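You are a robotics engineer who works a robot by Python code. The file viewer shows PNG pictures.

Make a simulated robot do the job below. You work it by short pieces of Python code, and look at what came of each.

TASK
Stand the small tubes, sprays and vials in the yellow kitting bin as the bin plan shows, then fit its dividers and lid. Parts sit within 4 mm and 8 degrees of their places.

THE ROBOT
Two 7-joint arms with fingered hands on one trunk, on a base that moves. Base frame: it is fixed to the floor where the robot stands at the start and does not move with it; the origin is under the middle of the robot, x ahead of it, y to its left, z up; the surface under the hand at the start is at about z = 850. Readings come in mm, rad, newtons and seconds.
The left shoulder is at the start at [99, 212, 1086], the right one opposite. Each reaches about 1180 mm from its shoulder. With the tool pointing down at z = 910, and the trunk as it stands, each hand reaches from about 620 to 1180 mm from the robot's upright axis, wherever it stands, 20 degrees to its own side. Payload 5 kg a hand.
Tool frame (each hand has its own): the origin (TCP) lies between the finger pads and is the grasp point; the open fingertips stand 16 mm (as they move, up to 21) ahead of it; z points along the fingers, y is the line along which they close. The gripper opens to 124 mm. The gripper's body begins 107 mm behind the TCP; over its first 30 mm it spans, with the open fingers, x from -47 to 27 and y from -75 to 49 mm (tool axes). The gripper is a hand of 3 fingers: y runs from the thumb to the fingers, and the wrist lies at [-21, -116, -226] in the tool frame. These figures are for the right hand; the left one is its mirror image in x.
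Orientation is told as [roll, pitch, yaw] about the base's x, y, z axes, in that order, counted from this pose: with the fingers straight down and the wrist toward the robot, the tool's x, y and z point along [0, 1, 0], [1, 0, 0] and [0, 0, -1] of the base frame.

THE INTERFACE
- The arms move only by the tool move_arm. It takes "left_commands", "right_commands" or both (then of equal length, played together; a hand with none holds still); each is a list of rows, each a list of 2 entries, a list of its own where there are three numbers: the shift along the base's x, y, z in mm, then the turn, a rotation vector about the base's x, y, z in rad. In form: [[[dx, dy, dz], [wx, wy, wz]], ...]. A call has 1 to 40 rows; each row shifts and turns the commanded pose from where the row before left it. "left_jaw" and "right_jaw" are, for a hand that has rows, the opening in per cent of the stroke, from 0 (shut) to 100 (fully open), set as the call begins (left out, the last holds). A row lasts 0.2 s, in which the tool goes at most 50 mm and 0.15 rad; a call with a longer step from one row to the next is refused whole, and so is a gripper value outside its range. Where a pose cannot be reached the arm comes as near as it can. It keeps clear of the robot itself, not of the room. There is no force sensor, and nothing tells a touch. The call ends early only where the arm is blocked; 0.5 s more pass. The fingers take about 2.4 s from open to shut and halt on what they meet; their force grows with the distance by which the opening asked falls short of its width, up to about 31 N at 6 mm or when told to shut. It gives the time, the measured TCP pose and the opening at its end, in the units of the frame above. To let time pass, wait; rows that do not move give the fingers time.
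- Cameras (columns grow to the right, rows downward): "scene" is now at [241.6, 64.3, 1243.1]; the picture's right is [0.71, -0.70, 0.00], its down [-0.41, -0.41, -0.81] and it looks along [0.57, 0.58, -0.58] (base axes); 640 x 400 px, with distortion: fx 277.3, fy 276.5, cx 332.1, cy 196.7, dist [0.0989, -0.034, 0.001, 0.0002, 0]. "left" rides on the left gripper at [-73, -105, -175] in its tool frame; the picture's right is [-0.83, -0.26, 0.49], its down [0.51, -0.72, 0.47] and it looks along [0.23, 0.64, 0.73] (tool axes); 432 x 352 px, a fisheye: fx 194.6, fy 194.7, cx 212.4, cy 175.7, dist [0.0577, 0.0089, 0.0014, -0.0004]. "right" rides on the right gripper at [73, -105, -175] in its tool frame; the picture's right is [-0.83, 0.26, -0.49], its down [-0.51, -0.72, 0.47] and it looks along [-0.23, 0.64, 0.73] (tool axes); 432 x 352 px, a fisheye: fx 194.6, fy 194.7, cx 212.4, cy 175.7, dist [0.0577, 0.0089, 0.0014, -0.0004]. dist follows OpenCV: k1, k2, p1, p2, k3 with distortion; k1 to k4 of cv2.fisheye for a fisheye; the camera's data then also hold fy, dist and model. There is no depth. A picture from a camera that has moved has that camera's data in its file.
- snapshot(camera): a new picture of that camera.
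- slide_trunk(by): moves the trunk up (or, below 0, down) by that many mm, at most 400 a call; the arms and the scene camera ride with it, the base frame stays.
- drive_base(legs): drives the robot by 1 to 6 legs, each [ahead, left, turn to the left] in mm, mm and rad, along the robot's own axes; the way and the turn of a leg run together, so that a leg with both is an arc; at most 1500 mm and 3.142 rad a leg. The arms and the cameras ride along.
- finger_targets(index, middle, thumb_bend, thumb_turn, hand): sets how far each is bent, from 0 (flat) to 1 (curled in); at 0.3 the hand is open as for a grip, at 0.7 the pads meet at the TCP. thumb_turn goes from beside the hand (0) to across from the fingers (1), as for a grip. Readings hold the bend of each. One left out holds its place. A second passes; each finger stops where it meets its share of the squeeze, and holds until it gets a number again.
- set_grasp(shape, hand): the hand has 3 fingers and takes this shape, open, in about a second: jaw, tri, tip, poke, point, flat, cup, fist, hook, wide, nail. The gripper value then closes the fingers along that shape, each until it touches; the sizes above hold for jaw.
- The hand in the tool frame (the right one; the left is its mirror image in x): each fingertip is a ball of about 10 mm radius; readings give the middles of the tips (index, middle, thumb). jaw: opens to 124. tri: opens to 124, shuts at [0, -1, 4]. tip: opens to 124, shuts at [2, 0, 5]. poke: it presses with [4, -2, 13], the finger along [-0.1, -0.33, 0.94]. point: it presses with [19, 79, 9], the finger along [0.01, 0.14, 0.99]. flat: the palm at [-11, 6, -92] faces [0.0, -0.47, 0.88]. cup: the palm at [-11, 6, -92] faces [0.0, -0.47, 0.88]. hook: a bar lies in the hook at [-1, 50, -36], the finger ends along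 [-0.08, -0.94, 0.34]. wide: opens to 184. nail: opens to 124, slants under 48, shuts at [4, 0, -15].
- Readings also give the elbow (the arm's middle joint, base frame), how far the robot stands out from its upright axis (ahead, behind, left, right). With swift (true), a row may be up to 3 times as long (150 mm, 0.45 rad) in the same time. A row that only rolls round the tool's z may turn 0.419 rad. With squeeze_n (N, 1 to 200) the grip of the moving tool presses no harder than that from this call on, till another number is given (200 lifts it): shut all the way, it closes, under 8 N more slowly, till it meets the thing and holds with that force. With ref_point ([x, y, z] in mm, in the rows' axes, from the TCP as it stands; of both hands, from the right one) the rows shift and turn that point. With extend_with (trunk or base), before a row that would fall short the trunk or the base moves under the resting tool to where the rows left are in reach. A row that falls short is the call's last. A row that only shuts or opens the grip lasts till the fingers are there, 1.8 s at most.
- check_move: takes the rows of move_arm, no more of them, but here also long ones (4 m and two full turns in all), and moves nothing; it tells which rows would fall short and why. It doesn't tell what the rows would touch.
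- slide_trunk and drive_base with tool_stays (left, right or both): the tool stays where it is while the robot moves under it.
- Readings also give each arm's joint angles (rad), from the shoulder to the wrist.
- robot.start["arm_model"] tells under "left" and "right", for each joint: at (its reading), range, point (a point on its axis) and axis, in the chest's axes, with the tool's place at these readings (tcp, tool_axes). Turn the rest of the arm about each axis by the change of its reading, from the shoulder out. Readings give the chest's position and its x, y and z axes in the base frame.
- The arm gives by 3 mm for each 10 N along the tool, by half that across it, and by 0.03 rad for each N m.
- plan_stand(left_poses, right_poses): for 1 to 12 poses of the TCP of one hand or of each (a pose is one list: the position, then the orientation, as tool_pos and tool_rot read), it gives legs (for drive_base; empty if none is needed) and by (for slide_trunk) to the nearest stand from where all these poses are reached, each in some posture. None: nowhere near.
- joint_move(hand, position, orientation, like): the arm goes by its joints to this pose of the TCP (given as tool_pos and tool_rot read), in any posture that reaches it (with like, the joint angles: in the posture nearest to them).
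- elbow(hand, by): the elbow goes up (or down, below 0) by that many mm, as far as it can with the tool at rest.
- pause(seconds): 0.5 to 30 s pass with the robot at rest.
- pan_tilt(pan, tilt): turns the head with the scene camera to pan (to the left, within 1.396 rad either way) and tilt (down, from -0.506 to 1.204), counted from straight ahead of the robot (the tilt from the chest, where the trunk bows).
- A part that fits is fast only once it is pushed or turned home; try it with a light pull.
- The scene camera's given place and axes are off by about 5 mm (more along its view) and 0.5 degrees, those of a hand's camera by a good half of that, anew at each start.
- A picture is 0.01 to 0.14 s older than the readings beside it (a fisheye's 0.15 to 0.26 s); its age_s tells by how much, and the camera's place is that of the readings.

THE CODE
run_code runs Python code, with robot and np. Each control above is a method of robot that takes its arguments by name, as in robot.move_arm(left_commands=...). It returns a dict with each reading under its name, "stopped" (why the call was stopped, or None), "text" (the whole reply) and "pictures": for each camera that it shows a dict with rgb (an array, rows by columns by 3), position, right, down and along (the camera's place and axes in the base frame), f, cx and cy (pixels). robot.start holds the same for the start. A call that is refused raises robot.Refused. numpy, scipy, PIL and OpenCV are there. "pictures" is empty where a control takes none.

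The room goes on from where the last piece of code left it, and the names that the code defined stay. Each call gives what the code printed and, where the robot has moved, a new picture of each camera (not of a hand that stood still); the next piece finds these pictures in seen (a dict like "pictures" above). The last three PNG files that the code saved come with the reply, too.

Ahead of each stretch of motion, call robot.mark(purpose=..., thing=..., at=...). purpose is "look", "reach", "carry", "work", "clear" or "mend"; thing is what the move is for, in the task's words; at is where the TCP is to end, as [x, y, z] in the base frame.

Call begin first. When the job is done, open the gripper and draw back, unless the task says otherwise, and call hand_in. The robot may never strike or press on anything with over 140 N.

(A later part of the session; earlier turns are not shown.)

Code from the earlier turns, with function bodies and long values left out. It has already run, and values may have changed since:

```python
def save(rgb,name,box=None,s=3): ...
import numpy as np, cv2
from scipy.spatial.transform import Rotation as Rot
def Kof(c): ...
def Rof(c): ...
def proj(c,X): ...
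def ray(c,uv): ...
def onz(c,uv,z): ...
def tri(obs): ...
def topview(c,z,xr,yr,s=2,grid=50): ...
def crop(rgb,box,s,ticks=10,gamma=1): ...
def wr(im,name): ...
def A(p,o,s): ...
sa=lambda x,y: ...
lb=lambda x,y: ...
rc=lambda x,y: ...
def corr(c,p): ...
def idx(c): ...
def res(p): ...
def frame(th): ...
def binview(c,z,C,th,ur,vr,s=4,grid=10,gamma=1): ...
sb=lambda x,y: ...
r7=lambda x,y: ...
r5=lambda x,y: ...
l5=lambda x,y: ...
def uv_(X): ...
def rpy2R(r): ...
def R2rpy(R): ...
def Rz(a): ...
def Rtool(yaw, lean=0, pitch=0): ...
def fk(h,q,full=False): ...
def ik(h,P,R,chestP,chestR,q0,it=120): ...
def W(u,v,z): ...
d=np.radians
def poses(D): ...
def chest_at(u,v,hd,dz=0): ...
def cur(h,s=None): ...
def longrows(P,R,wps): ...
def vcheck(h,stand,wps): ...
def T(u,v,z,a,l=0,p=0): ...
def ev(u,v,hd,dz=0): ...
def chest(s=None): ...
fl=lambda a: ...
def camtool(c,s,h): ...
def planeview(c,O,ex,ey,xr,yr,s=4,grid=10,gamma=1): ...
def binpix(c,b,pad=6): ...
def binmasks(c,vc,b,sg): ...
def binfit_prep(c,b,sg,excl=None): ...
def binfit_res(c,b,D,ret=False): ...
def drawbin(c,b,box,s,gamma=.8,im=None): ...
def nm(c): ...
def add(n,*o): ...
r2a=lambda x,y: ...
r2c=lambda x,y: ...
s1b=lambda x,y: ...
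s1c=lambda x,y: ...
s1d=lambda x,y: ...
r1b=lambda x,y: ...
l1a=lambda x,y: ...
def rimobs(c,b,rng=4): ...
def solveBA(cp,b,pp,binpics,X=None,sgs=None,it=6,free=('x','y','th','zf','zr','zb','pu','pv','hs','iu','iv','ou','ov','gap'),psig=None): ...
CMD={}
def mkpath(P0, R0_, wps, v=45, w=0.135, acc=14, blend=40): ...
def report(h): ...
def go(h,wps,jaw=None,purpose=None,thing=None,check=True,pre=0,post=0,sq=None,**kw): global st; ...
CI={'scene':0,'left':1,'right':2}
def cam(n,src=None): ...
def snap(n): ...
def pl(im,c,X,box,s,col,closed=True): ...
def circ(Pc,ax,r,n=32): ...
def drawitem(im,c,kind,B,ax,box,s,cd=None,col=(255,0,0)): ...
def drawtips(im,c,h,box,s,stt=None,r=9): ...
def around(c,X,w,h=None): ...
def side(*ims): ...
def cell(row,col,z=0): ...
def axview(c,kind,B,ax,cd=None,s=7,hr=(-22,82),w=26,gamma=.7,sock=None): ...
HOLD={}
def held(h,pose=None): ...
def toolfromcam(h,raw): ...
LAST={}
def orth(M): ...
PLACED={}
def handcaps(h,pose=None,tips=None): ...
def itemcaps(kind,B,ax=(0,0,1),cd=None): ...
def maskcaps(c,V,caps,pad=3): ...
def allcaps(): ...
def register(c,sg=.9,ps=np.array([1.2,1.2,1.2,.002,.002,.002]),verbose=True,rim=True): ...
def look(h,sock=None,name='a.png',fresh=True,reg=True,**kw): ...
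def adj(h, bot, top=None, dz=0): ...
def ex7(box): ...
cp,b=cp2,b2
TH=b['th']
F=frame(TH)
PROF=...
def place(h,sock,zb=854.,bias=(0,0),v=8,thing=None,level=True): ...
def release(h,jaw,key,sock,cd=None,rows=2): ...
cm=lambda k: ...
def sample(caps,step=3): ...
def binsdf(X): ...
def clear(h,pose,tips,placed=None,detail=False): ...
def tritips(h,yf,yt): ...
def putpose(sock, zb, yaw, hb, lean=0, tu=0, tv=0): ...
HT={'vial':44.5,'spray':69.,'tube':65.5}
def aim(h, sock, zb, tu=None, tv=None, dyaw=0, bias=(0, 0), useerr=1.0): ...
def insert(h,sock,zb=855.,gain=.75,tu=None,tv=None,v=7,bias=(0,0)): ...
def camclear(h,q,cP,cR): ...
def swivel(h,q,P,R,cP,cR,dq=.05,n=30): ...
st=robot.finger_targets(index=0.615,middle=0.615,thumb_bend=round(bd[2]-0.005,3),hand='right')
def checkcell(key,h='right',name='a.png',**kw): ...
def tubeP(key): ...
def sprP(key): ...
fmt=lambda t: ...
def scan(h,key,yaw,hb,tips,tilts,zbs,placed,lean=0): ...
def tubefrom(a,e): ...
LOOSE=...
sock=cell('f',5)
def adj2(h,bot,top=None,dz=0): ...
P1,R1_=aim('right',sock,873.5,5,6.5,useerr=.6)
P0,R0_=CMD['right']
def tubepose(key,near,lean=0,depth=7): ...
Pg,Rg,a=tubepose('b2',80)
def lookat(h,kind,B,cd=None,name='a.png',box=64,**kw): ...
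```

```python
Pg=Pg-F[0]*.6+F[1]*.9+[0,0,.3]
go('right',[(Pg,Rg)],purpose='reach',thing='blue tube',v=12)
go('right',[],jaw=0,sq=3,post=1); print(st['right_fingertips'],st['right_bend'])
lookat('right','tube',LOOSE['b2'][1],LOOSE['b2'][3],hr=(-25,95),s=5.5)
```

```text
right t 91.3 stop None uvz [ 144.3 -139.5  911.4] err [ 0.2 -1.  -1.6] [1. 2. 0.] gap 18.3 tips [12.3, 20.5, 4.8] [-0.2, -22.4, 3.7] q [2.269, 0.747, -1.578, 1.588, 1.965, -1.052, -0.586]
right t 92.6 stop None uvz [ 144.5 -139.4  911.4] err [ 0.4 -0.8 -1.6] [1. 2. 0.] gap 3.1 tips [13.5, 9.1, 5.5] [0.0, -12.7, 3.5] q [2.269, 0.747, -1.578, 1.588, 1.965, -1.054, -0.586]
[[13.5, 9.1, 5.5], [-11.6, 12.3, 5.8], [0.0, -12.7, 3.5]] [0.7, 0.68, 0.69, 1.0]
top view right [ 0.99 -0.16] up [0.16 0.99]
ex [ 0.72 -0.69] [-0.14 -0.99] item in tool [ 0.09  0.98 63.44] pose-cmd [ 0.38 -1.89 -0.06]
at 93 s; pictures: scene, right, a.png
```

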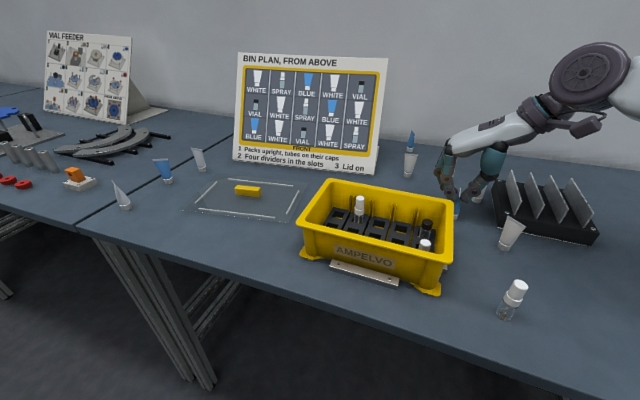

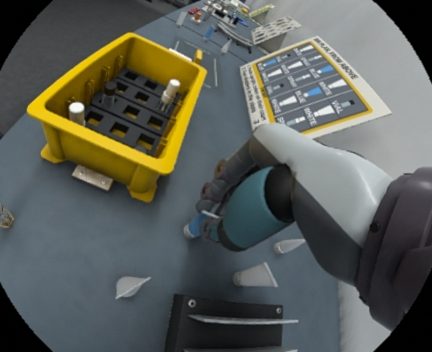

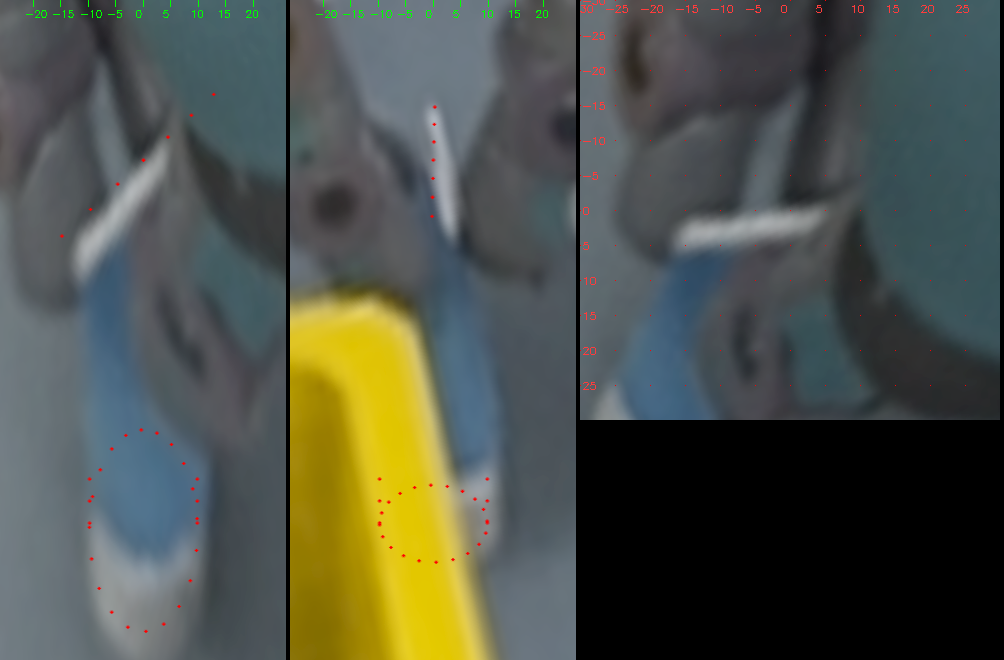

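```python
def look(h,sock=None,name='a.png',fresh=True,reg=True,**kw):
    if fresh:
        raw=LAST['raw']=robot.snapshot(camera=h)['pictures'][h]; cs=snap('scene'); c=corr(raw,cp[CI[h]])
        P_,R_=toolfromcam(h,raw)
        if reg:
            c2=register(c); cs=register(cs,.7); dR=Rof(c2).T@Rof(c); P_=c2['position']+dR@(P_-c['position']); R_=dR@R_; c=c2
        LAST.update(c=c,sc=cs,pose=(P_,R_))
    c,cs=LAST['c'],LAST['sc']; B,ax,cd=held(h,LAST['pose']); kind=HOLD[h]['kind']
    i1,e1=axview(c,kind,B,ax,cd,sock=sock,**kw); i2,e2=axview(cs,kind,B,ax,cd,sock=sock,**kw); ims=[i1,i2]
    if kind=='tube':
        n=np.cross(cd,ax); n*=np.sign(n@LAST['pose'][1][:,1]); ims.append(planeview(c,B+ax*66,np.cross(n,ax),-n,(-22,22),(-15,15),7,grid=5,gamma=.8))
        print('crimp dir',round(float(np.degrees(np.arctan2(*(F@cd)[1::-1])))%180,1))
    LAST['ex']=(e1,e2); wr(side(*ims),name)
    print('bottom',uv_(B),'axis',np.degrees(F@ax)[:2].round(1),'ex',(F@e1)[:2],(F@e2)[:2],'pose-cmd',F@(LAST['pose'][0]-CMD[h][0]),(F@Rot.from_matrix(LAST['pose'][1]@CMD[h][1].T).as_rotvec()*1000).round(0),'read-cmd',F@(cur(h)[0]-CMD[h][0]))
    if sock is not None: print('off socket',(F@(B-sock))[:2])
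def twist(h,deg):
    # crimp seen turned anticlockwise (from above) by deg
    H=HOLD[h]; H['cd']=Rot.from_rotvec(H['ax']*d(deg)).as_matrix()@H['cd']
HT['tube']=66
HOLD['right']=dict(kind='tube',B=np.array([0.3,-0.7,63.3]),ax=np.array([0,0,-1.]),cd=np.array([1.,0,0])); twist('right',7)
go('right',[(Pg+[0,0,22],Rg)],purpose='carry',thing='blue tube',v=10,post=1); print(st['right_fingertips'])
look('right',None,hr=(-25,90),s=6)
```

```text
right t 93.6 stop None uvz [ 144.4 -138.9  932.5] err [ 0.3 -0.4 -2.5] [ 1. -0.  0.] gap 3.1 tips [13.5, 9.1, 5.5] [0.0, -12.7, 3.5] q [2.286, 0.744, -1.559, 1.583, 1.972, -1.082, -0.574]
[[13.5, 9.1, 5.5], [-11.6, 12.3, 5.8], [0.0, -12.7, 3.5]]
  reg [-0.76  0.91  0.36] [-0.5  0.7 -0.1] [(7602, 0.11), (30, 0.27)]
  reg [-0.03  0.19  0.1 ] [ 0.4  0.  -0.1] [(2838, 0.17), (32, 0.23)]
crimp dir 177.8
bottom [ 143.39 -139.79  868.23] axis [-0.  0.] ex [ 0.72 -0.7 ] [-0.15 -0.99] pose-cmd [-0.37 -0.6  -3.47] [-0. -1.  0.] read-cmd [ 0.3  -0.38 -2.5 ]
at 94 s; pictures: scene, right, a.png
```

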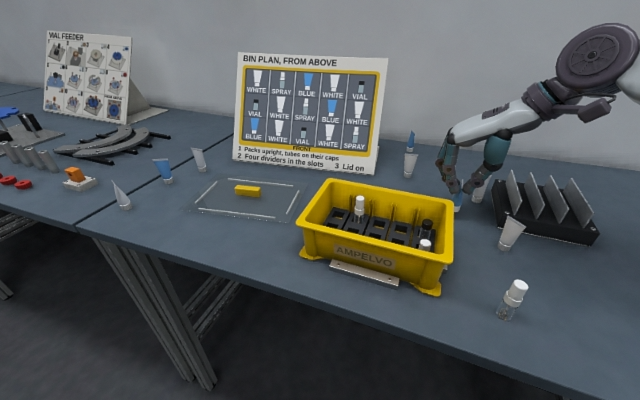

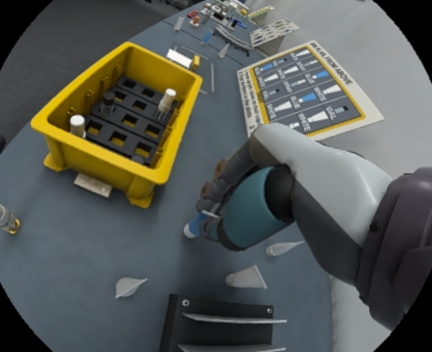

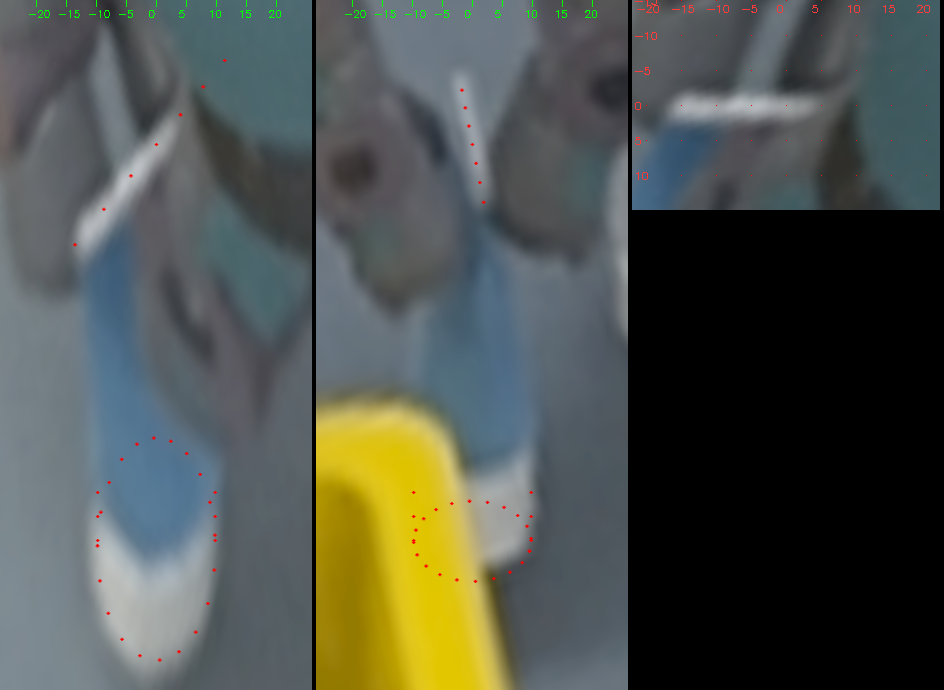

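```python
del LOOSE['b2']
def nominal(h,sock,zb,tu,tv,cdang=90.):
    # tool pose from the in-hand model alone
    H=HOLD[h]; a2=np.array([0,0,1.])+F[0]*np.tan(d(tu))+F[1]*np.tan(d(tv)); a2/=np.linalg.norm(a2)
    c2=F[0]*np.cos(d(cdang))+F[1]*np.sin(d(cdang)); c2-=a2*(c2@a2); c2/=np.linalg.norm(c2)
    c1=H['cd']-H['ax']*(H['cd']@H['ax']); c1/=np.linalg.norm(c1)
    R=np.c_[a2,c2,np.cross(a2,c2)]@np.c_[H['ax'],c1,np.cross(H['ax'],c1)].T
    return np.r_[sock[:2],zb]-R@H['B'],R
sock=cell('b',3); HOLD['right']['B']=np.array([0.6,-1.3,63.3])
tp=np.array(st['right_fingertips'])
for tu in(-9,-11,-13): print(tu,[fmt(clear('right',nominal('right',sock,zb,tu,0),tp+[[0,3,0],[0,3,0],[0,-3,0]],detail=True)) for zb in (857,860)])
Pp,Rp=nominal('right',sock,879,-10.5,0)
go('right',[(np.r_[Pg[:2],1015],Rg,30),(np.r_[Pp[:2],1015],Rp),(Pp,Rp,20)],purpose='carry',thing='blue tube',blend=25)
look('right',sock,hr=(-35,88),s=6)
```

```text
-9 ['(-2.5,15.4)', '(-1.6,15.6)']
-11 ['(0.2,15.1)', '(1.1,15.3)']
-13 ['(3.0,15.0)', '(3.7,15.1)']
right t 98.0 stop None uvz [ 32.2  -3.4 938.8] err [ 0.5 -2.7 -2.7] [ 0. -1. -1.] gap 3.1 tips [13.5, 9.1, 5.5] [0.0, -12.7, 3.5] q [2.564, 0.405, -1.833, 2.101, 1.009, -1.55, 1.939]
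  reg [ 2.   -1.09 -1.44] [-0.4  1.5 -1.2] [(18338, 0.17), (20, 0.22)]
  reg [-0.06  0.1   0.19] [ 0.2  0.2 -0. ] [(2682, 0.16), (28, 0.25)]
crimp dir 89.8
bottom [ 42.7   -1.31 880.07] axis [-10.3   0.1] ex [-0.66 -0.74] [ 0.16 -0.99] pose-cmd [ 0.88 -1.19  1.1 ] [-1.  3. -3.] read-cmd [ 0.52 -2.67 -2.66]
off socket [ 0.69 -1.31]
at 98 s; pictures: scene, right, a.png
```

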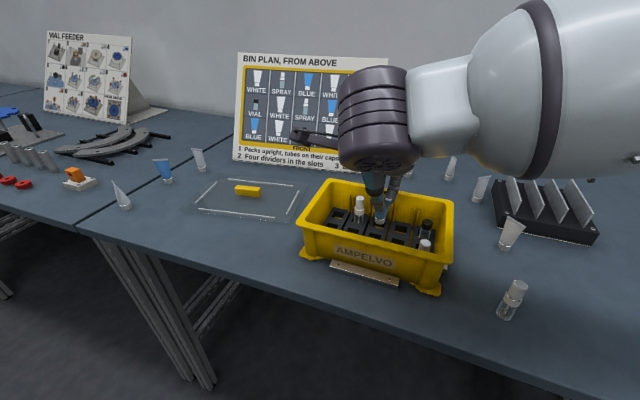

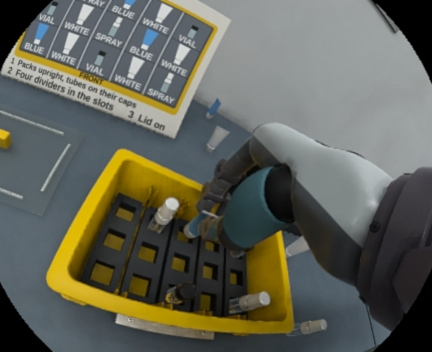

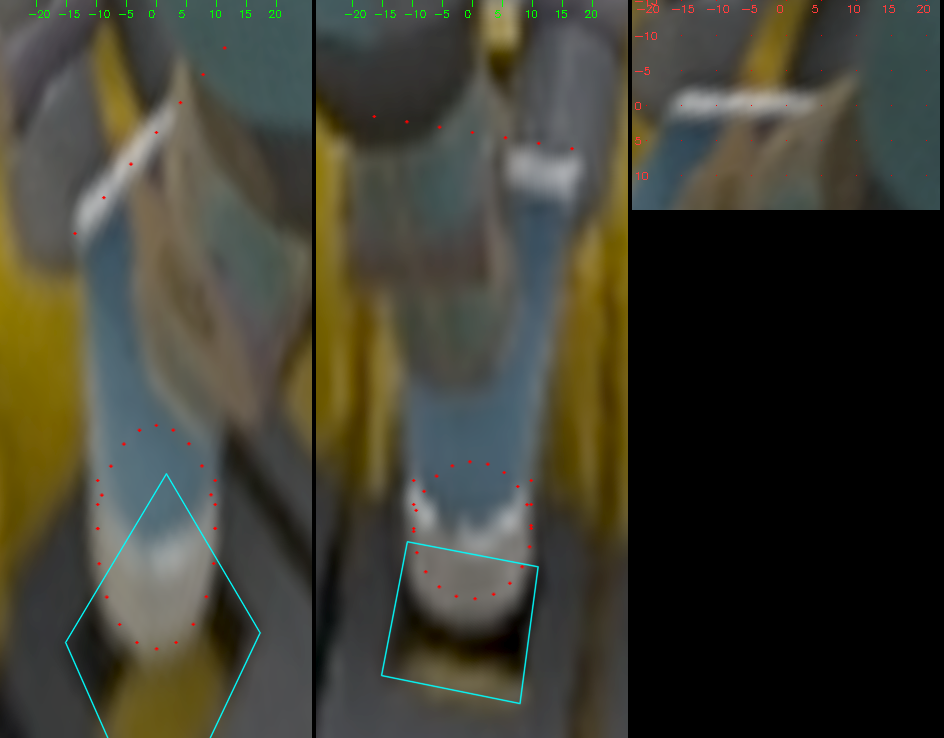

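```python
PROF['tube']=[(0,10.3),(11,10.3)]
adj('right',(-0.7,-0.4),(-0.3,0.3),dz=-4.7)
insert('right',sock,859.5,bias=(.3,0),v=5,gain=.85)
look('right',sock,hr=(-25,88),s=6)
```

```text
in hand [ 1.15 -0.86 68.  ] [-0.57  0.21]
right t 99.3 stop None uvz [ 29.9  -1.4 924.6] err [-0.3 -1.4 -0.8] [ 1. -1. -1.] gap 3.1 tips [13.5, 9.1, 5.5] [0.0, -12.7, 3.5] q [2.545, 0.4, -1.854, 2.107, 0.983, -1.543, 1.96]
  reg [ 0.02 -0.76 -0.4 ] [ 0.  -0.1 -1. ] [(18036, 0.17), (18, 0.26)]
  reg [-0.13  0.07  0.1 ] [0.4 0.1 0.2] [(2510, 0.16), (27, 0.53)]
crimp dir 89.8
bottom [ 42.53  -0.51 858.97] axis [-10.2  -0.6] ex [-0.67 -0.74] [ 0.15 -0.99] pose-cmd [ 0.66 -1.66  0.55] [-0.  1. -3.] read-cmd [-0.35 -1.36 -0.83]
off socket [ 0.52 -0.51]
at 99 s; pictures: scene, right, a.png
```

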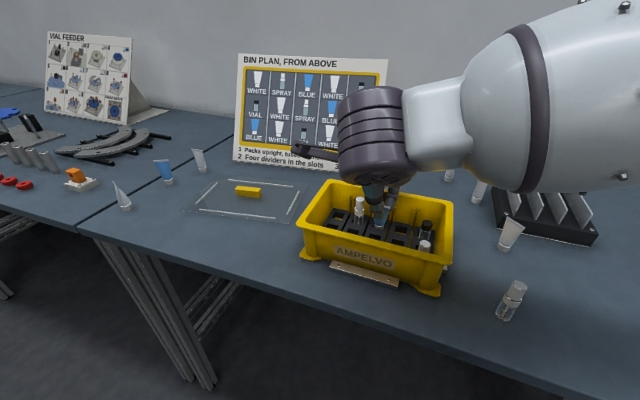

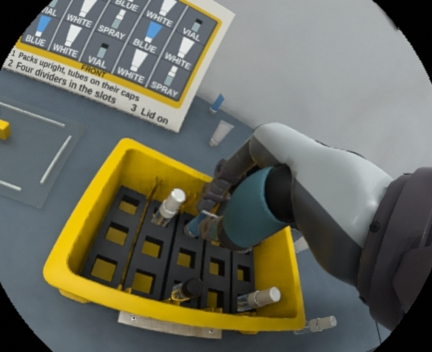

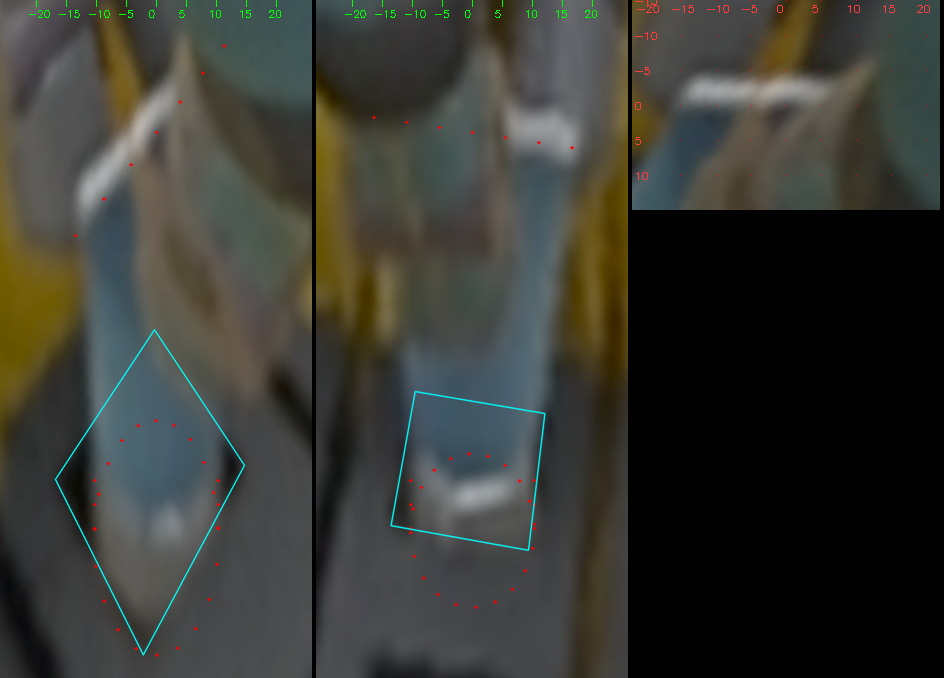

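```python
release('right',7.5,'b3',sock,cd=F[1],rows=1)
P0,R0_=CMD['right']
go('right',[(P0+[0,0,16],R0_,7),(P0+[0,0,42],R0_,20)],purpose='clear',thing='blue tube',acc=10,blend=6)
checkcell('b3',hr=(-20,85),s=5,name='b.png')
```

```text
right t 100.6 stop None uvz [ 29.5  -1.4 925. ] err [-0.8 -1.3 -0.4] [ 0. -1. -1.] gap 7.6 tips [12.9, 12.9, 5.4] [0.2, -14.9, 4.0] q [2.545, 0.4, -1.854, 2.107, 0.983, -1.545, 1.96]
right t 102.2 stop None uvz [ 31.3  -1.8 966.5] err [ 1.  -1.7 -0.9] [ 1.  1. -1.] gap 7.7 tips [12.5, 14.5, 4.8] [0.2, -14.9, 4.0] q [2.601, 0.412, -1.806, 2.094, 1.058, -1.555, 1.911]
at 102 s; pictures: scene, right, b.png
```

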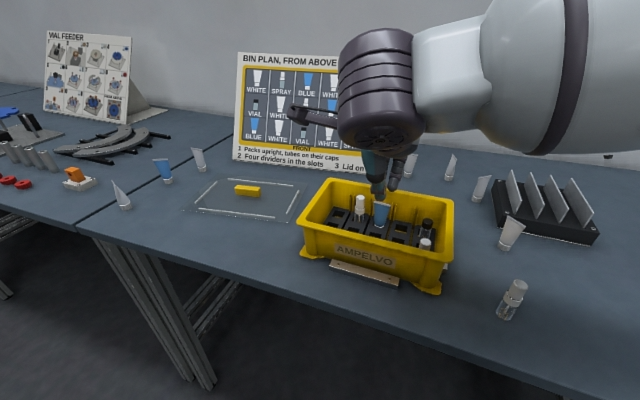

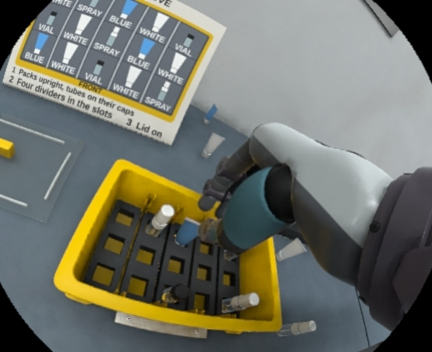

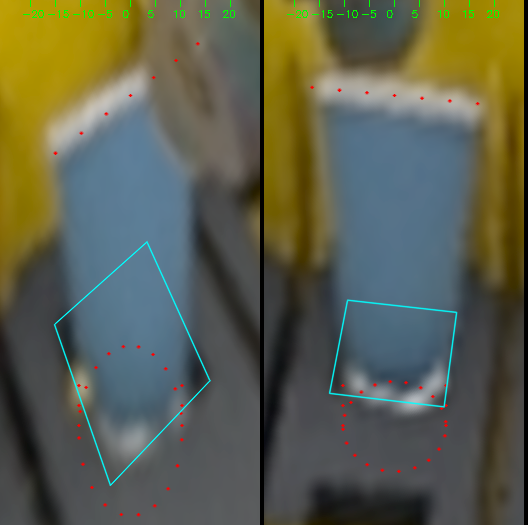

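```python
src=open('lib6.py').read(); i=src.index('def axview'); j=src.index('HOLD={}')
exec(src[i:j].replace('ax*66','ax*67.5'))
HT['tube']=67.5
def tubepose(key,near,lean=0,depth=8):
    _,B,_,cd=LOOSE[key]; a=np.degrees(np.arctan2(*(F@cd)[1::-1]))+90; a=(a-near+90)%180-90+near
    R=Rtool(TH+d(a),d(lean)); return B+[0,0,67.5-depth]-R@[0.2,-.5,4.7],R,a
def lookat(h,kind,B,cd=None,name='a.png',**kw):
    raw=LAST['raw']=robot.snapshot(camera=h)['pictures'][h]; c=corr(raw,cp[CI[h]]); cs=snap('scene'); P_,R_=toolfromcam(h,raw)
    LAST.update(c=c,sc=cs,pose=(P_,R_)); ax=np.array([0,0,1.])
    i1,e1=axview(c,kind,B,ax,cd,**kw); i2,e2=axview(cs,kind,B,ax,cd,**kw); LAST['ex']=(e1,e2); ims=[i1,i2]
    if kind=='tube':
        n=np.cross(cd,ax); n*=np.sign(n@R_[:,1]); ims.append(planeview(c,B+ax*67.5,np.cross(n,ax),-n,(-25,25),(-20,20),7,grid=5,gamma=.8)); print('top view right',(F@np.cross(n,ax))[:2],'up',(F@n)[:2])
    wr(side(*ims),name)
    print('ex',(F@e1)[:2],(F@e2)[:2],'item in tool',R_.T@(B-P_),'pose-cmd',F@(P_-CMD[h][0]),'read-cmd',F@(cur(h)[0]-CMD[h][0]))
def look(h,sock=None,name='a.png',fresh=True,reg=True,**kw):
    if fresh:
        raw=LAST['raw']=robot.snapshot(camera=h)['pictures'][h]; cs=snap('scene'); c=corr(raw,cp[CI[h]])
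        P_,R_=toolfromcam(h,raw)
        if reg:
            c2=register(c); cs=register(cs,.7,verbose=False); dR=Rof(c2).T@Rof(c); P_=c2['position']+dR@(P_-c['position']); R_=dR@R_; c=c2
        LAST.update(c=c,sc=cs,pose=(P_,R_))
    c,cs=LAST['c'],LAST['sc']; B,ax,cd=held(h,LAST['pose']); kind=HOLD[h]['kind']
    i1,e1=axview(c,kind,B,ax,cd,sock=sock,**kw); i2,e2=axview(cs,kind,B,ax,cd,sock=sock,**kw); ims=[i1,i2]
    if kind=='tube':
        n=np.cross(cd,ax); n*=np.sign(n@LAST['pose'][1][:,1]); ims.append(planeview(c,B+ax*67.5,np.cross(n,ax),-n,(-22,22),(-15,15),7,grid=5,gamma=.8))
        print('crimp dir',round(float(np.degrees(np.arctan2(*(F@cd)[1::-1])))%180,1))
    LAST['ex']=(e1,e2); wr(side(*ims),name)
    print('bottom',uv_(B),'axis',np.degrees(F@ax)[:2].round(1),'ex',(F@e1)[:2],(F@e2)[:2],'pose-cmd',F@(LAST['pose'][0]-CMD[h][0]),(F@Rot.from_matrix(LAST['pose'][1]@CMD[h][1].T).as_rotvec()*1000).round(0),'read-cmd',F@(cur(h)[0]-CMD[h][0]))
    if sock is not None: print('off socket',(F@(B-sock))[:2])
def shift(key,du,dv,rot=0):
    k,B,ax,cd=LOOSE[key]; LOOSE[key]=(k,B+F[0]*du+F[1]*dv,ax,None if cd is None else Rz(d(rot))@cd)
shift('w4',-1.5,1.5)
Pg,Rg,a=tubepose('w4',0); print(a)
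go('right',[(np.r_[Pg[:2],975]-F[0]*15,Rg),(Pg+[0,0,28],Rg,22)],jaw=17,purpose='reach',thing='white tube',blend=25)
lookat('right','tube',LOOSE['w4'][1],LOOSE['w4'][3],hr=(-25,95),s=5.5)
```

```text
7.034661107157717
right t 104.7 stop None uvz [290.1 -26.4 941.8] err [ 0.3 -1.8  0.1] [ 3.  3. -1.] gap 18.5 tips [12.4, 19.7, 4.5] [-0.1, -20.9, 5.1] q [2.417, 0.36, -1.782, 1.326, 1.267, -1.114, 1.03]
top view right [ 0.12 -0.99] up [0.99 0.12]
ex [-0.46 -0.89] [ 0.05 -1.  ] item in tool [ 1.37 -0.39 92.17] pose-cmd [ 0.48 -1.4  -0.04] read-cmd [ 0.33 -1.76  0.1 ]
at 105 s; pictures: scene, right, a.png
```

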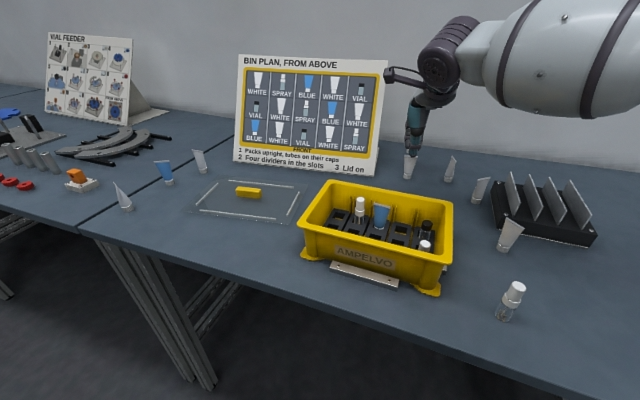

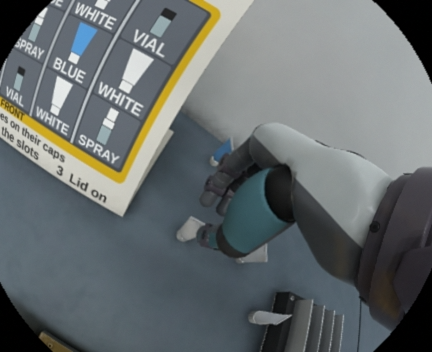

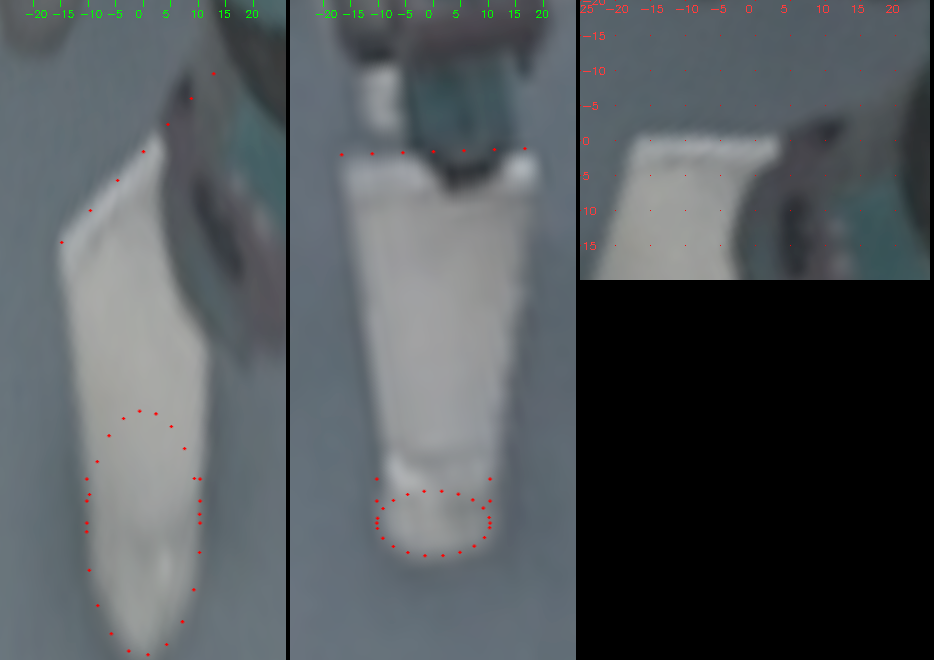

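```python
def griptube(h,key,Pg,Rg,thing,gap=(1,8)):
    go(h,[(Pg,Rg)],purpose='reach',thing=thing,v=12)
    go(h,[],jaw=0,sq=3,post=1); tp=np.array(st[h+'_fingertips']); print(tp)
    assert gap[0]<=st[h+'_finger_gap']<gap[1]
    B=Rg.T@(LOOSE[key][1]-Pg); cd=tp[0]-tp[1]; cd[2]=0; cd*=np.sign(cd[0])/np.linalg.norm(cd); ax=Rg.T@[0,0,1.]; cd-=ax*(cd@ax); cd/=np.linalg.norm(cd)
    HOLD[h]=dict(kind='tube',B=B+[0,-.3,0],ax=ax,cd=cd,thing=thing); del LOOSE[key]; print('twist',np.degrees(np.arctan2(-cd[1],cd[0])))
def carry(h,Pp,Rp,ztop=1017,via=None):
    P0,R0_=CMD[h]
    go(h,[(np.r_[P0[:2],ztop],R0_,30)]+(via or [])+[(np.r_[Pp[:2],ztop],Rp),(Pp,Rp,20)],purpose='carry',thing=HOLD[h].get('thing',HOLD[h]['kind']),blend=25)
Pg=Pg+F[1]*1.0-F[0]*.3
griptube('right','w4',Pg,Rg,'white tube')
sock=cell('b',4); tp=np.array(st['right_fingertips'])
for tu in(-9,-11): print(tu,[fmt(clear('right',nominal('right',sock,zb,tu,0),tp+[[0,3,0],[0,3,0],[0,-3,0]],detail=True)) for zb in (857,860)])
Pp,Rp=nominal('right',sock,879,-10,0); carry('right',Pp+F[1]*1.2-F[0]*.7,Rp)
look('right',sock,hr=(-35,88),s=6)
```

```text
right t 105.9 stop None uvz [289.2 -25.6 912.5] err [-0.3 -1.9 -1.2] [ 2.  1. -1.] gap 18.5 tips [12.4, 19.7, 4.5] [-0.1, -20.9, 5.1] q [2.384, 0.361, -1.787, 1.337, 1.229, -1.096, 1.054]
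right t 107.1 stop None uvz [289.4 -25.7 912.7] err [-0.1 -2.  -1. ] [ 3.  3. -3.] gap 1.2 tips [12.8, 11.1, 5.0] [0.7, -12.4, 4.3] q [2.384, 0.361, -1.787, 1.337, 1.23, -1.096, 1.054]
[[ 12.8  11.1   5. ]
 [-12.1  12.1   5. ]
 [  0.7 -12.4   4.3]]
twist 2.2997994217919864
-9 ['(-1.9,3.8)', '(-1.0,4.6)']
-11 ['(0.9,3.3)', '(1.6,4.1)']
right t 110.4 stop None uvz [ 30.9 -42.  941.3] err [ 0.1 -0.1 -1. ] [0. 3. 6.] gap 1.3 tips [12.3, 10.9, 4.8] [0.7, -12.4, 4.3] q [2.559, 0.529, -1.82, 2.169, 0.981, -1.491, 1.812]
  reg [ 0.38  0.91 -2.53] [-1.9 -0.9 -1.4] [(19836, 0.19), (21, 0.52)]
crimp dir 90.2
bottom [ 39.18 -43.44 879.69] axis [-9.7  0.1] ex [-0.6  -0.79] [ 0.04 -1.  ] pose-cmd [-1.84 -0.58  0.74] [-2.  5.  3.] read-cmd [ 0.06 -0.07 -1.04]
off socket [-2.83  0.55]
at 110 s; pictures: scene, right, a.png
```

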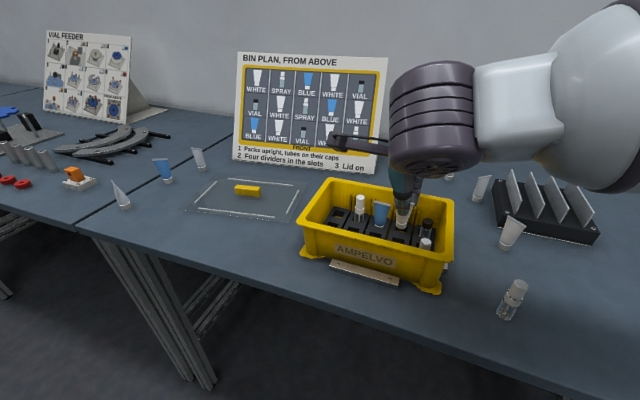

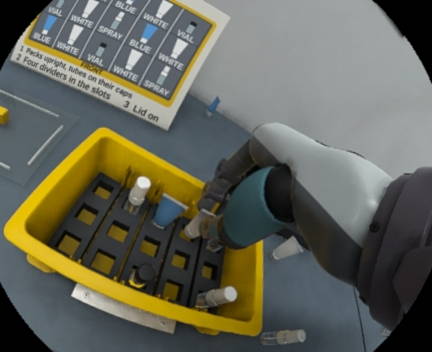

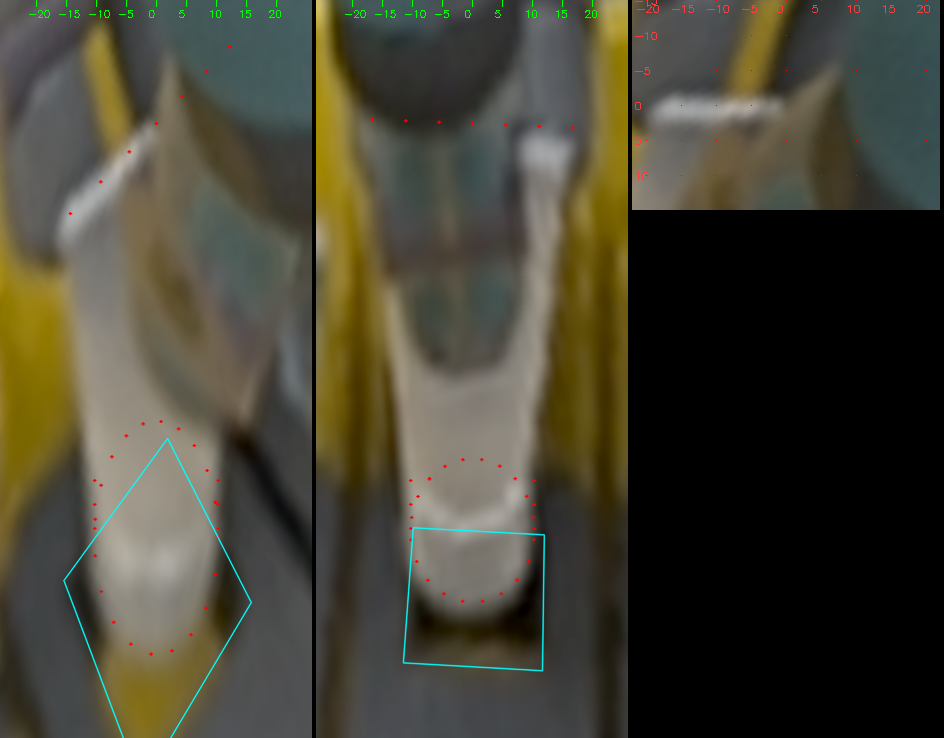

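```python
adj('right',(-0.9,-0.6),(-2,-1.3),dz=-2.7)
def insert(h,sock,zb=855.,gain=.85,tu=None,tv=None,v=6,bias=(0,0),dyaw=0):
    B,ax,cd=held(h,LAST['pose']); o=(F@(B-sock))[:2]*(1-gain)+np.array(bias)
    z1=max(min(B[2]-2.5,b['zf']+6),b['zf']+2.5)
    p1=aim(h,sock,z1,tu,tv,dyaw,bias=o); p2=aim(h,sock,zb,tu,tv,dyaw,bias=o)
    go(h,[(*p1,3 if B[2]-z1<8 else 8),(*p2,v)],purpose='carry',thing=HOLD[h].get('thing',HOLD[h]['kind']),blend=1,acc=3)
insert('right',sock,859.5,bias=(.5,0),v=4.5,tu=-10,tv=0)
look('right',sock,hr=(-25,88),s=5)
```

```text
in hand [-0.17  0.01 66.9 ] [0.67 0.71]
right t 112.1 stop None uvz [ 30.8 -45.6 924.2] err [-0.9 -1.8 -0.3] [-4.  3. -3.] gap 1.3 tips [12.3, 10.9, 4.8] [0.7, -12.4, 4.3] q [2.553, 0.527, -1.859, 2.187, 0.934, -1.48, 1.857]
  reg [ 0.47  0.65 -2.84] [-1.9 -0.5 -0.4] [(20850, 0.17), (22, 0.56)]
crimp dir 89.8
bottom [ 41.98 -44.57 860.  ] axis [-10.1   0.3] ex [-0.58 -0.81] [ 0.05 -1.  ] pose-cmd [-2.25 -1.04  1.22] [-5.  3. -6.] read-cmd [-0.87 -1.79 -0.29]
off socket [-0.03 -0.59]
at 112 s; pictures: scene, right, a.png
```

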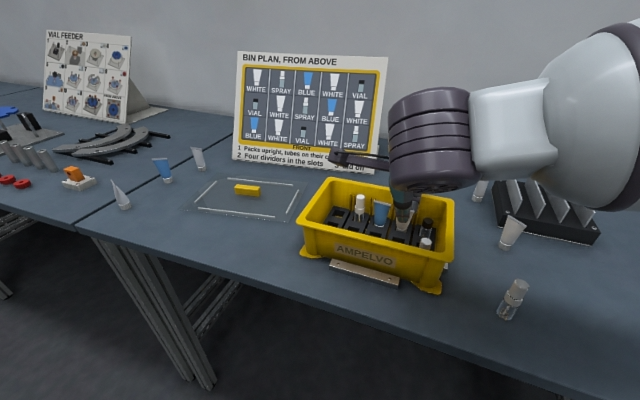

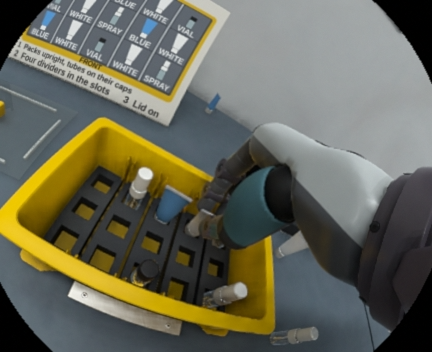

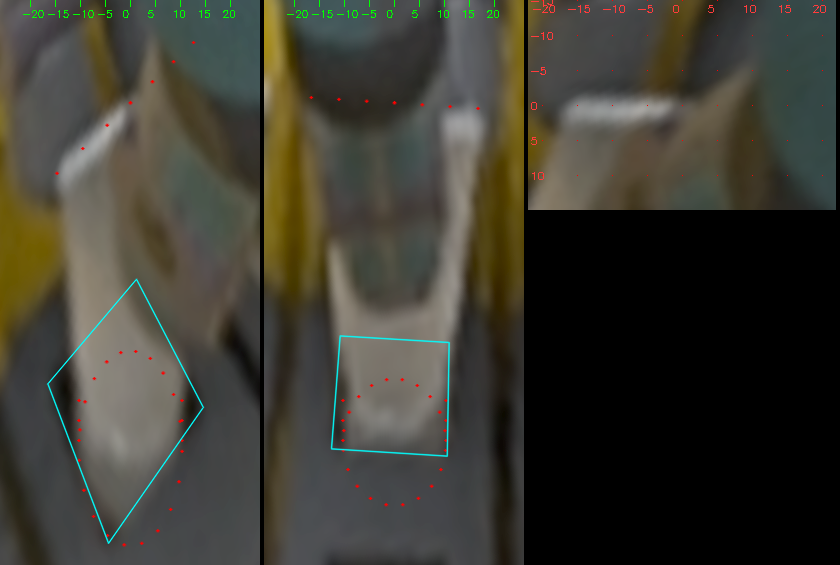

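```python
def letgo(h,key,sock,jaw=7.5,lift=42):
    th=HOLD[h].get('thing',HOLD[h]['kind']); k=HOLD[h]['kind']
    go(h,[],jaw=jaw,purpose='clear',thing=th,post=1)
    PLACED[key]=(k,np.r_[sock[:2],853.5],(0,0,1),F[1] if k=='tube' else None); HOLD[h]=None
    P0,R0_=CMD[h]; go(h,[(P0+[0,0,16],R0_,7),(P0+[0,0,lift],R0_,20)],purpose='clear',thing=th,acc=10,blend=6)
letgo('right','b4',sock,jaw=6.5)
checkcell('b4',hr=(-20,85),s=4,name='b.png')
Pg,Rg,a=tubepose('w1',-45); print(a)
go('right',[(np.r_[Pg[:2],975],Rg),(Pg+[0,0,28],Rg,22)],jaw=17,purpose='reach',thing='white tube',blend=25)
lookat('right','tube',LOOSE['w1'][1],LOOSE['w1'][3],hr=(-25,95),s=5)
```

```text
right t 113.1 stop None uvz [ 30.5 -45.7 924.7] err [-1.1 -1.9  0.2] [-4.  3. -3.] gap 6.0 tips [12.1, 13.7, 5.8] [-0.1, -14.9, 4.6] q [2.553, 0.527, -1.859, 2.185, 0.934, -1.48, 1.857]
right t 114.6 stop None uvz [ 31.3 -46.7 965.7] err [-0.3 -2.9 -0.8] [-4.  3. -3.] gap 6.5 tips [12.1, 13.7, 5.8] [0.7, -16.4, 4.6] q [2.592, 0.541, -1.801, 2.175, 1.004, -1.499, 1.803]
-45.23414262228175
right t 117.0 stop None uvz [  79.  -231.   940.2] err [-0.5 -0.2 -1.5] [-1. -1.  2.] gap 17.2 tips [12.0, 19.7, 4.6] [0.0, -21.3, 4.3] q [2.573, 0.724, -1.847, 2.012, 1.251, -1.758, 2.07]
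top view right [-0.71 -0.7 ] up [ 0.7  -0.71]
ex [-0.99 -0.16] [-0.34 -0.94] item in tool [ 0.15 -1.1  90.8 ] pose-cmd [ 0.66 -0.17 -1.4 ] read-cmd [-0.45 -0.17 -1.5 ]
at 117 s; pictures: scene, right, b.png, a.png
```

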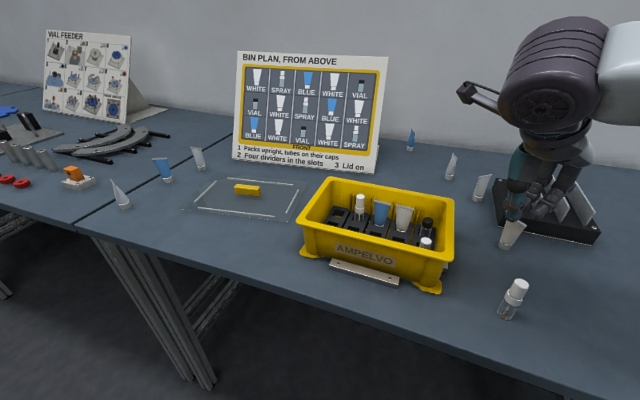

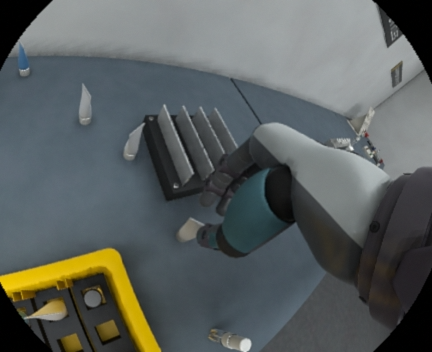

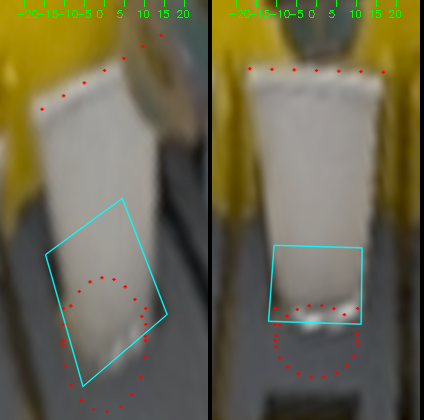

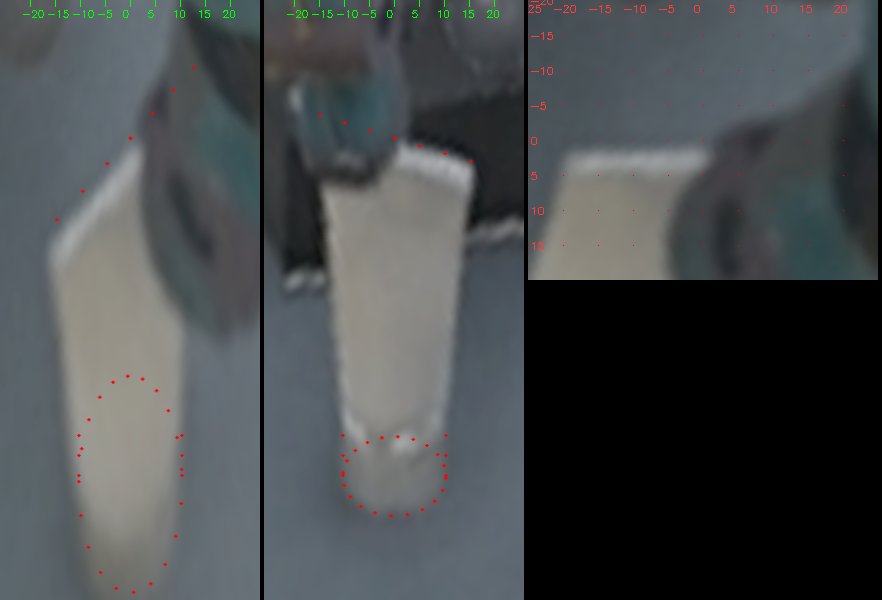

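```python
dd=Rg@np.array([1.2,-1.2,0]); k,B,ax,cd=LOOSE['w1']; LOOSE['w1']=(k,B+dd,ax,cd); Pg=Pg+dd
griptube('right','w1',Pg,Rg,'white tube'); HOLD['right']['B'][2]+=2
sock=cell('f',4); tp=np.array(st['right_fingertips'])
for tu in(6,8,10): print(tu,[fmt(clear('right',nominal('right',sock,zb,tu,0),tp+[[0,3,0],[0,3,0],[0,-3,0]],detail=True)) for zb in (857,860)])
Pp,Rp=nominal('right',sock,917,7.5,0); carry('right',Pp,Rp)
look('right',sock,hr=(-25,88),s=6)
```

```text
right t 118.3 stop None uvz [  79.5 -230.2  914.5] err [ 0.  -1.1  0.8] [-1. -1.  2.] gap 17.2 tips [12.0, 19.7, 4.6] [0.0, -21.3, 4.3] q [2.529, 0.723, -1.868, 2.021, 1.21, -1.735, 2.098]
right t 119.4 stop None uvz [  79.9 -230.2  914.7] err [ 0.4 -1.1  1. ] [-1. -1.  2.] gap 0.0 tips [11.7, 12.0, 4.4] [0.1, -11.7, 3.9] q [2.529, 0.723, -1.868, 2.019, 1.21, -1.735, 2.098]
[[ 11.7  12.    4.4]
 [-12.5  11.9   4.6]
 [  0.1 -11.7   3.9]]
Traceback (most recent call last):
  File "code71", line 3, in <module>
    griptube('right','w1',Pg,Rg,'white tube'); HOLD['right']['B'][2]+=2
    ~~~~~~~~^^^^^^^^^^^^^^^^^^^^^^^^^^^^^^^^^
  File "code68", line 5, in griptube
    assert gap[0]<=st[h+'_finger_gap']<gap[1]
           ^^^^^^^^^^^^^^^^^^^^^^^^^^^^^^^^^^
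AssertionError
at 119 s; pictures: scene, right
```

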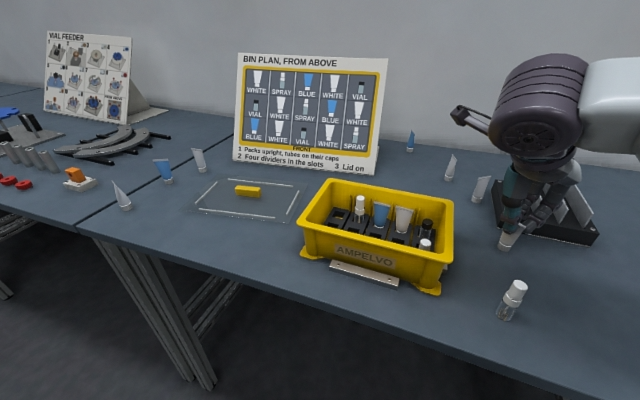

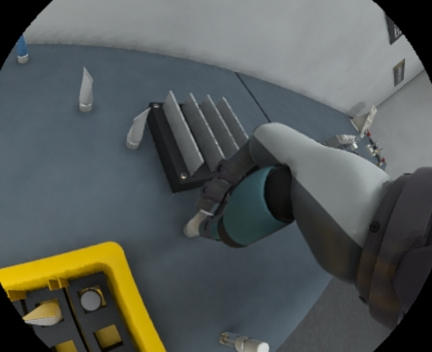

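```python
lookat('right','tube',LOOSE['w1'][1],LOOSE['w1'][3],hr=(-25,95),s=6); print(st['right_bend'])
```

```text
top view right [-0.71 -0.7 ] up [ 0.7  -0.71]
ex [-0.99 -0.16] [-0.33 -0.94] item in tool [ 0.26 -2.94 64.36] pose-cmd [ 1.69 -1.65  0.17] read-cmd [ 0.42 -1.1   1.  ]
[0.68, 0.68, 0.7, 1.0]
at 119 s; pictures: a.png
```

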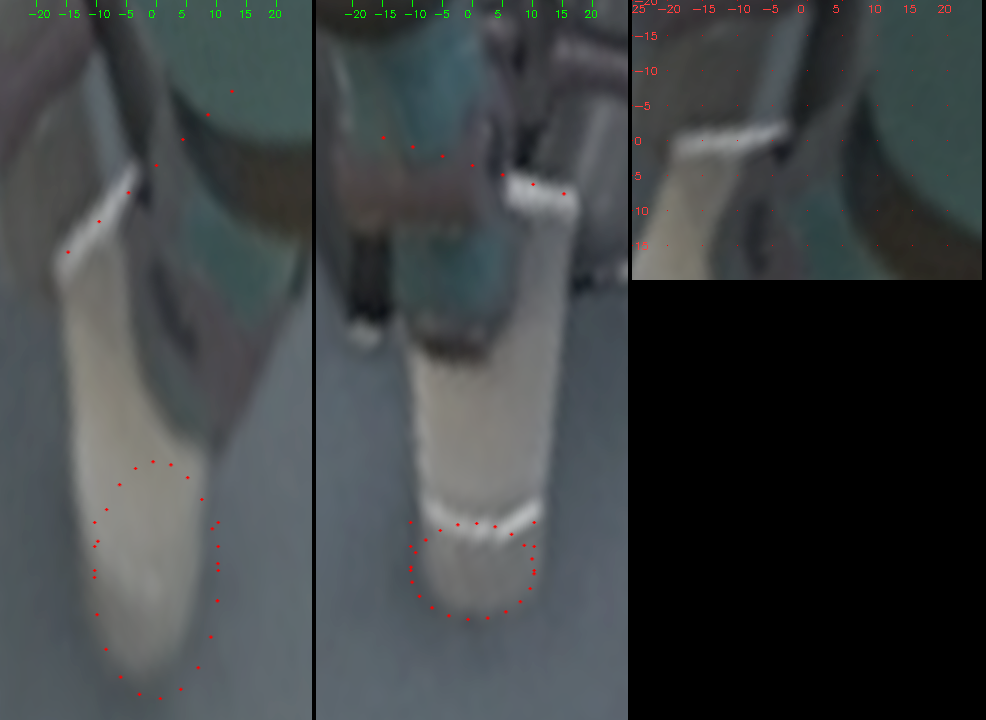

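```python
HOLD['right']=dict(kind='tube',B=np.array([1.0,-0.8,64.5]),ax=np.array([0,0,-1.]),cd=np.array([1.,0,0]),thing='white tube'); twist('right',7); del LOOSE['w1']
go('right',[(Pg+[0,0,22],Rg)],purpose='carry',thing='white tube',v=12); print(st['right_fingertips'])
look('right',None,hr=(-25,90),s=6,reg=False)
```

```text
right t 120.5 stop None uvz [  79.5 -231.3  935. ] err [-0.  -2.1 -0.7] [-1. -1.  2.] gap 0.0 tips [11.7, 12.0, 4.4] [0.1, -11.7, 3.9] q [2.548, 0.726, -1.843, 2.014, 1.234, -1.756, 2.077]
[[11.7, 12.0, 4.4], [-12.5, 11.9, 4.6], [0.1, -11.7, 3.9]]
crimp dir 51.9
bottom [  79.86 -230.92  871.11] axis [0.  0.1] ex [-0.98 -0.17] [-0.34 -0.94] pose-cmd [ 0.28 -2.97 -0.09] [-1.  1.  2.] read-cmd [-0.02 -2.12 -0.7 ]
at 121 s; pictures: scene, right, a.png
```

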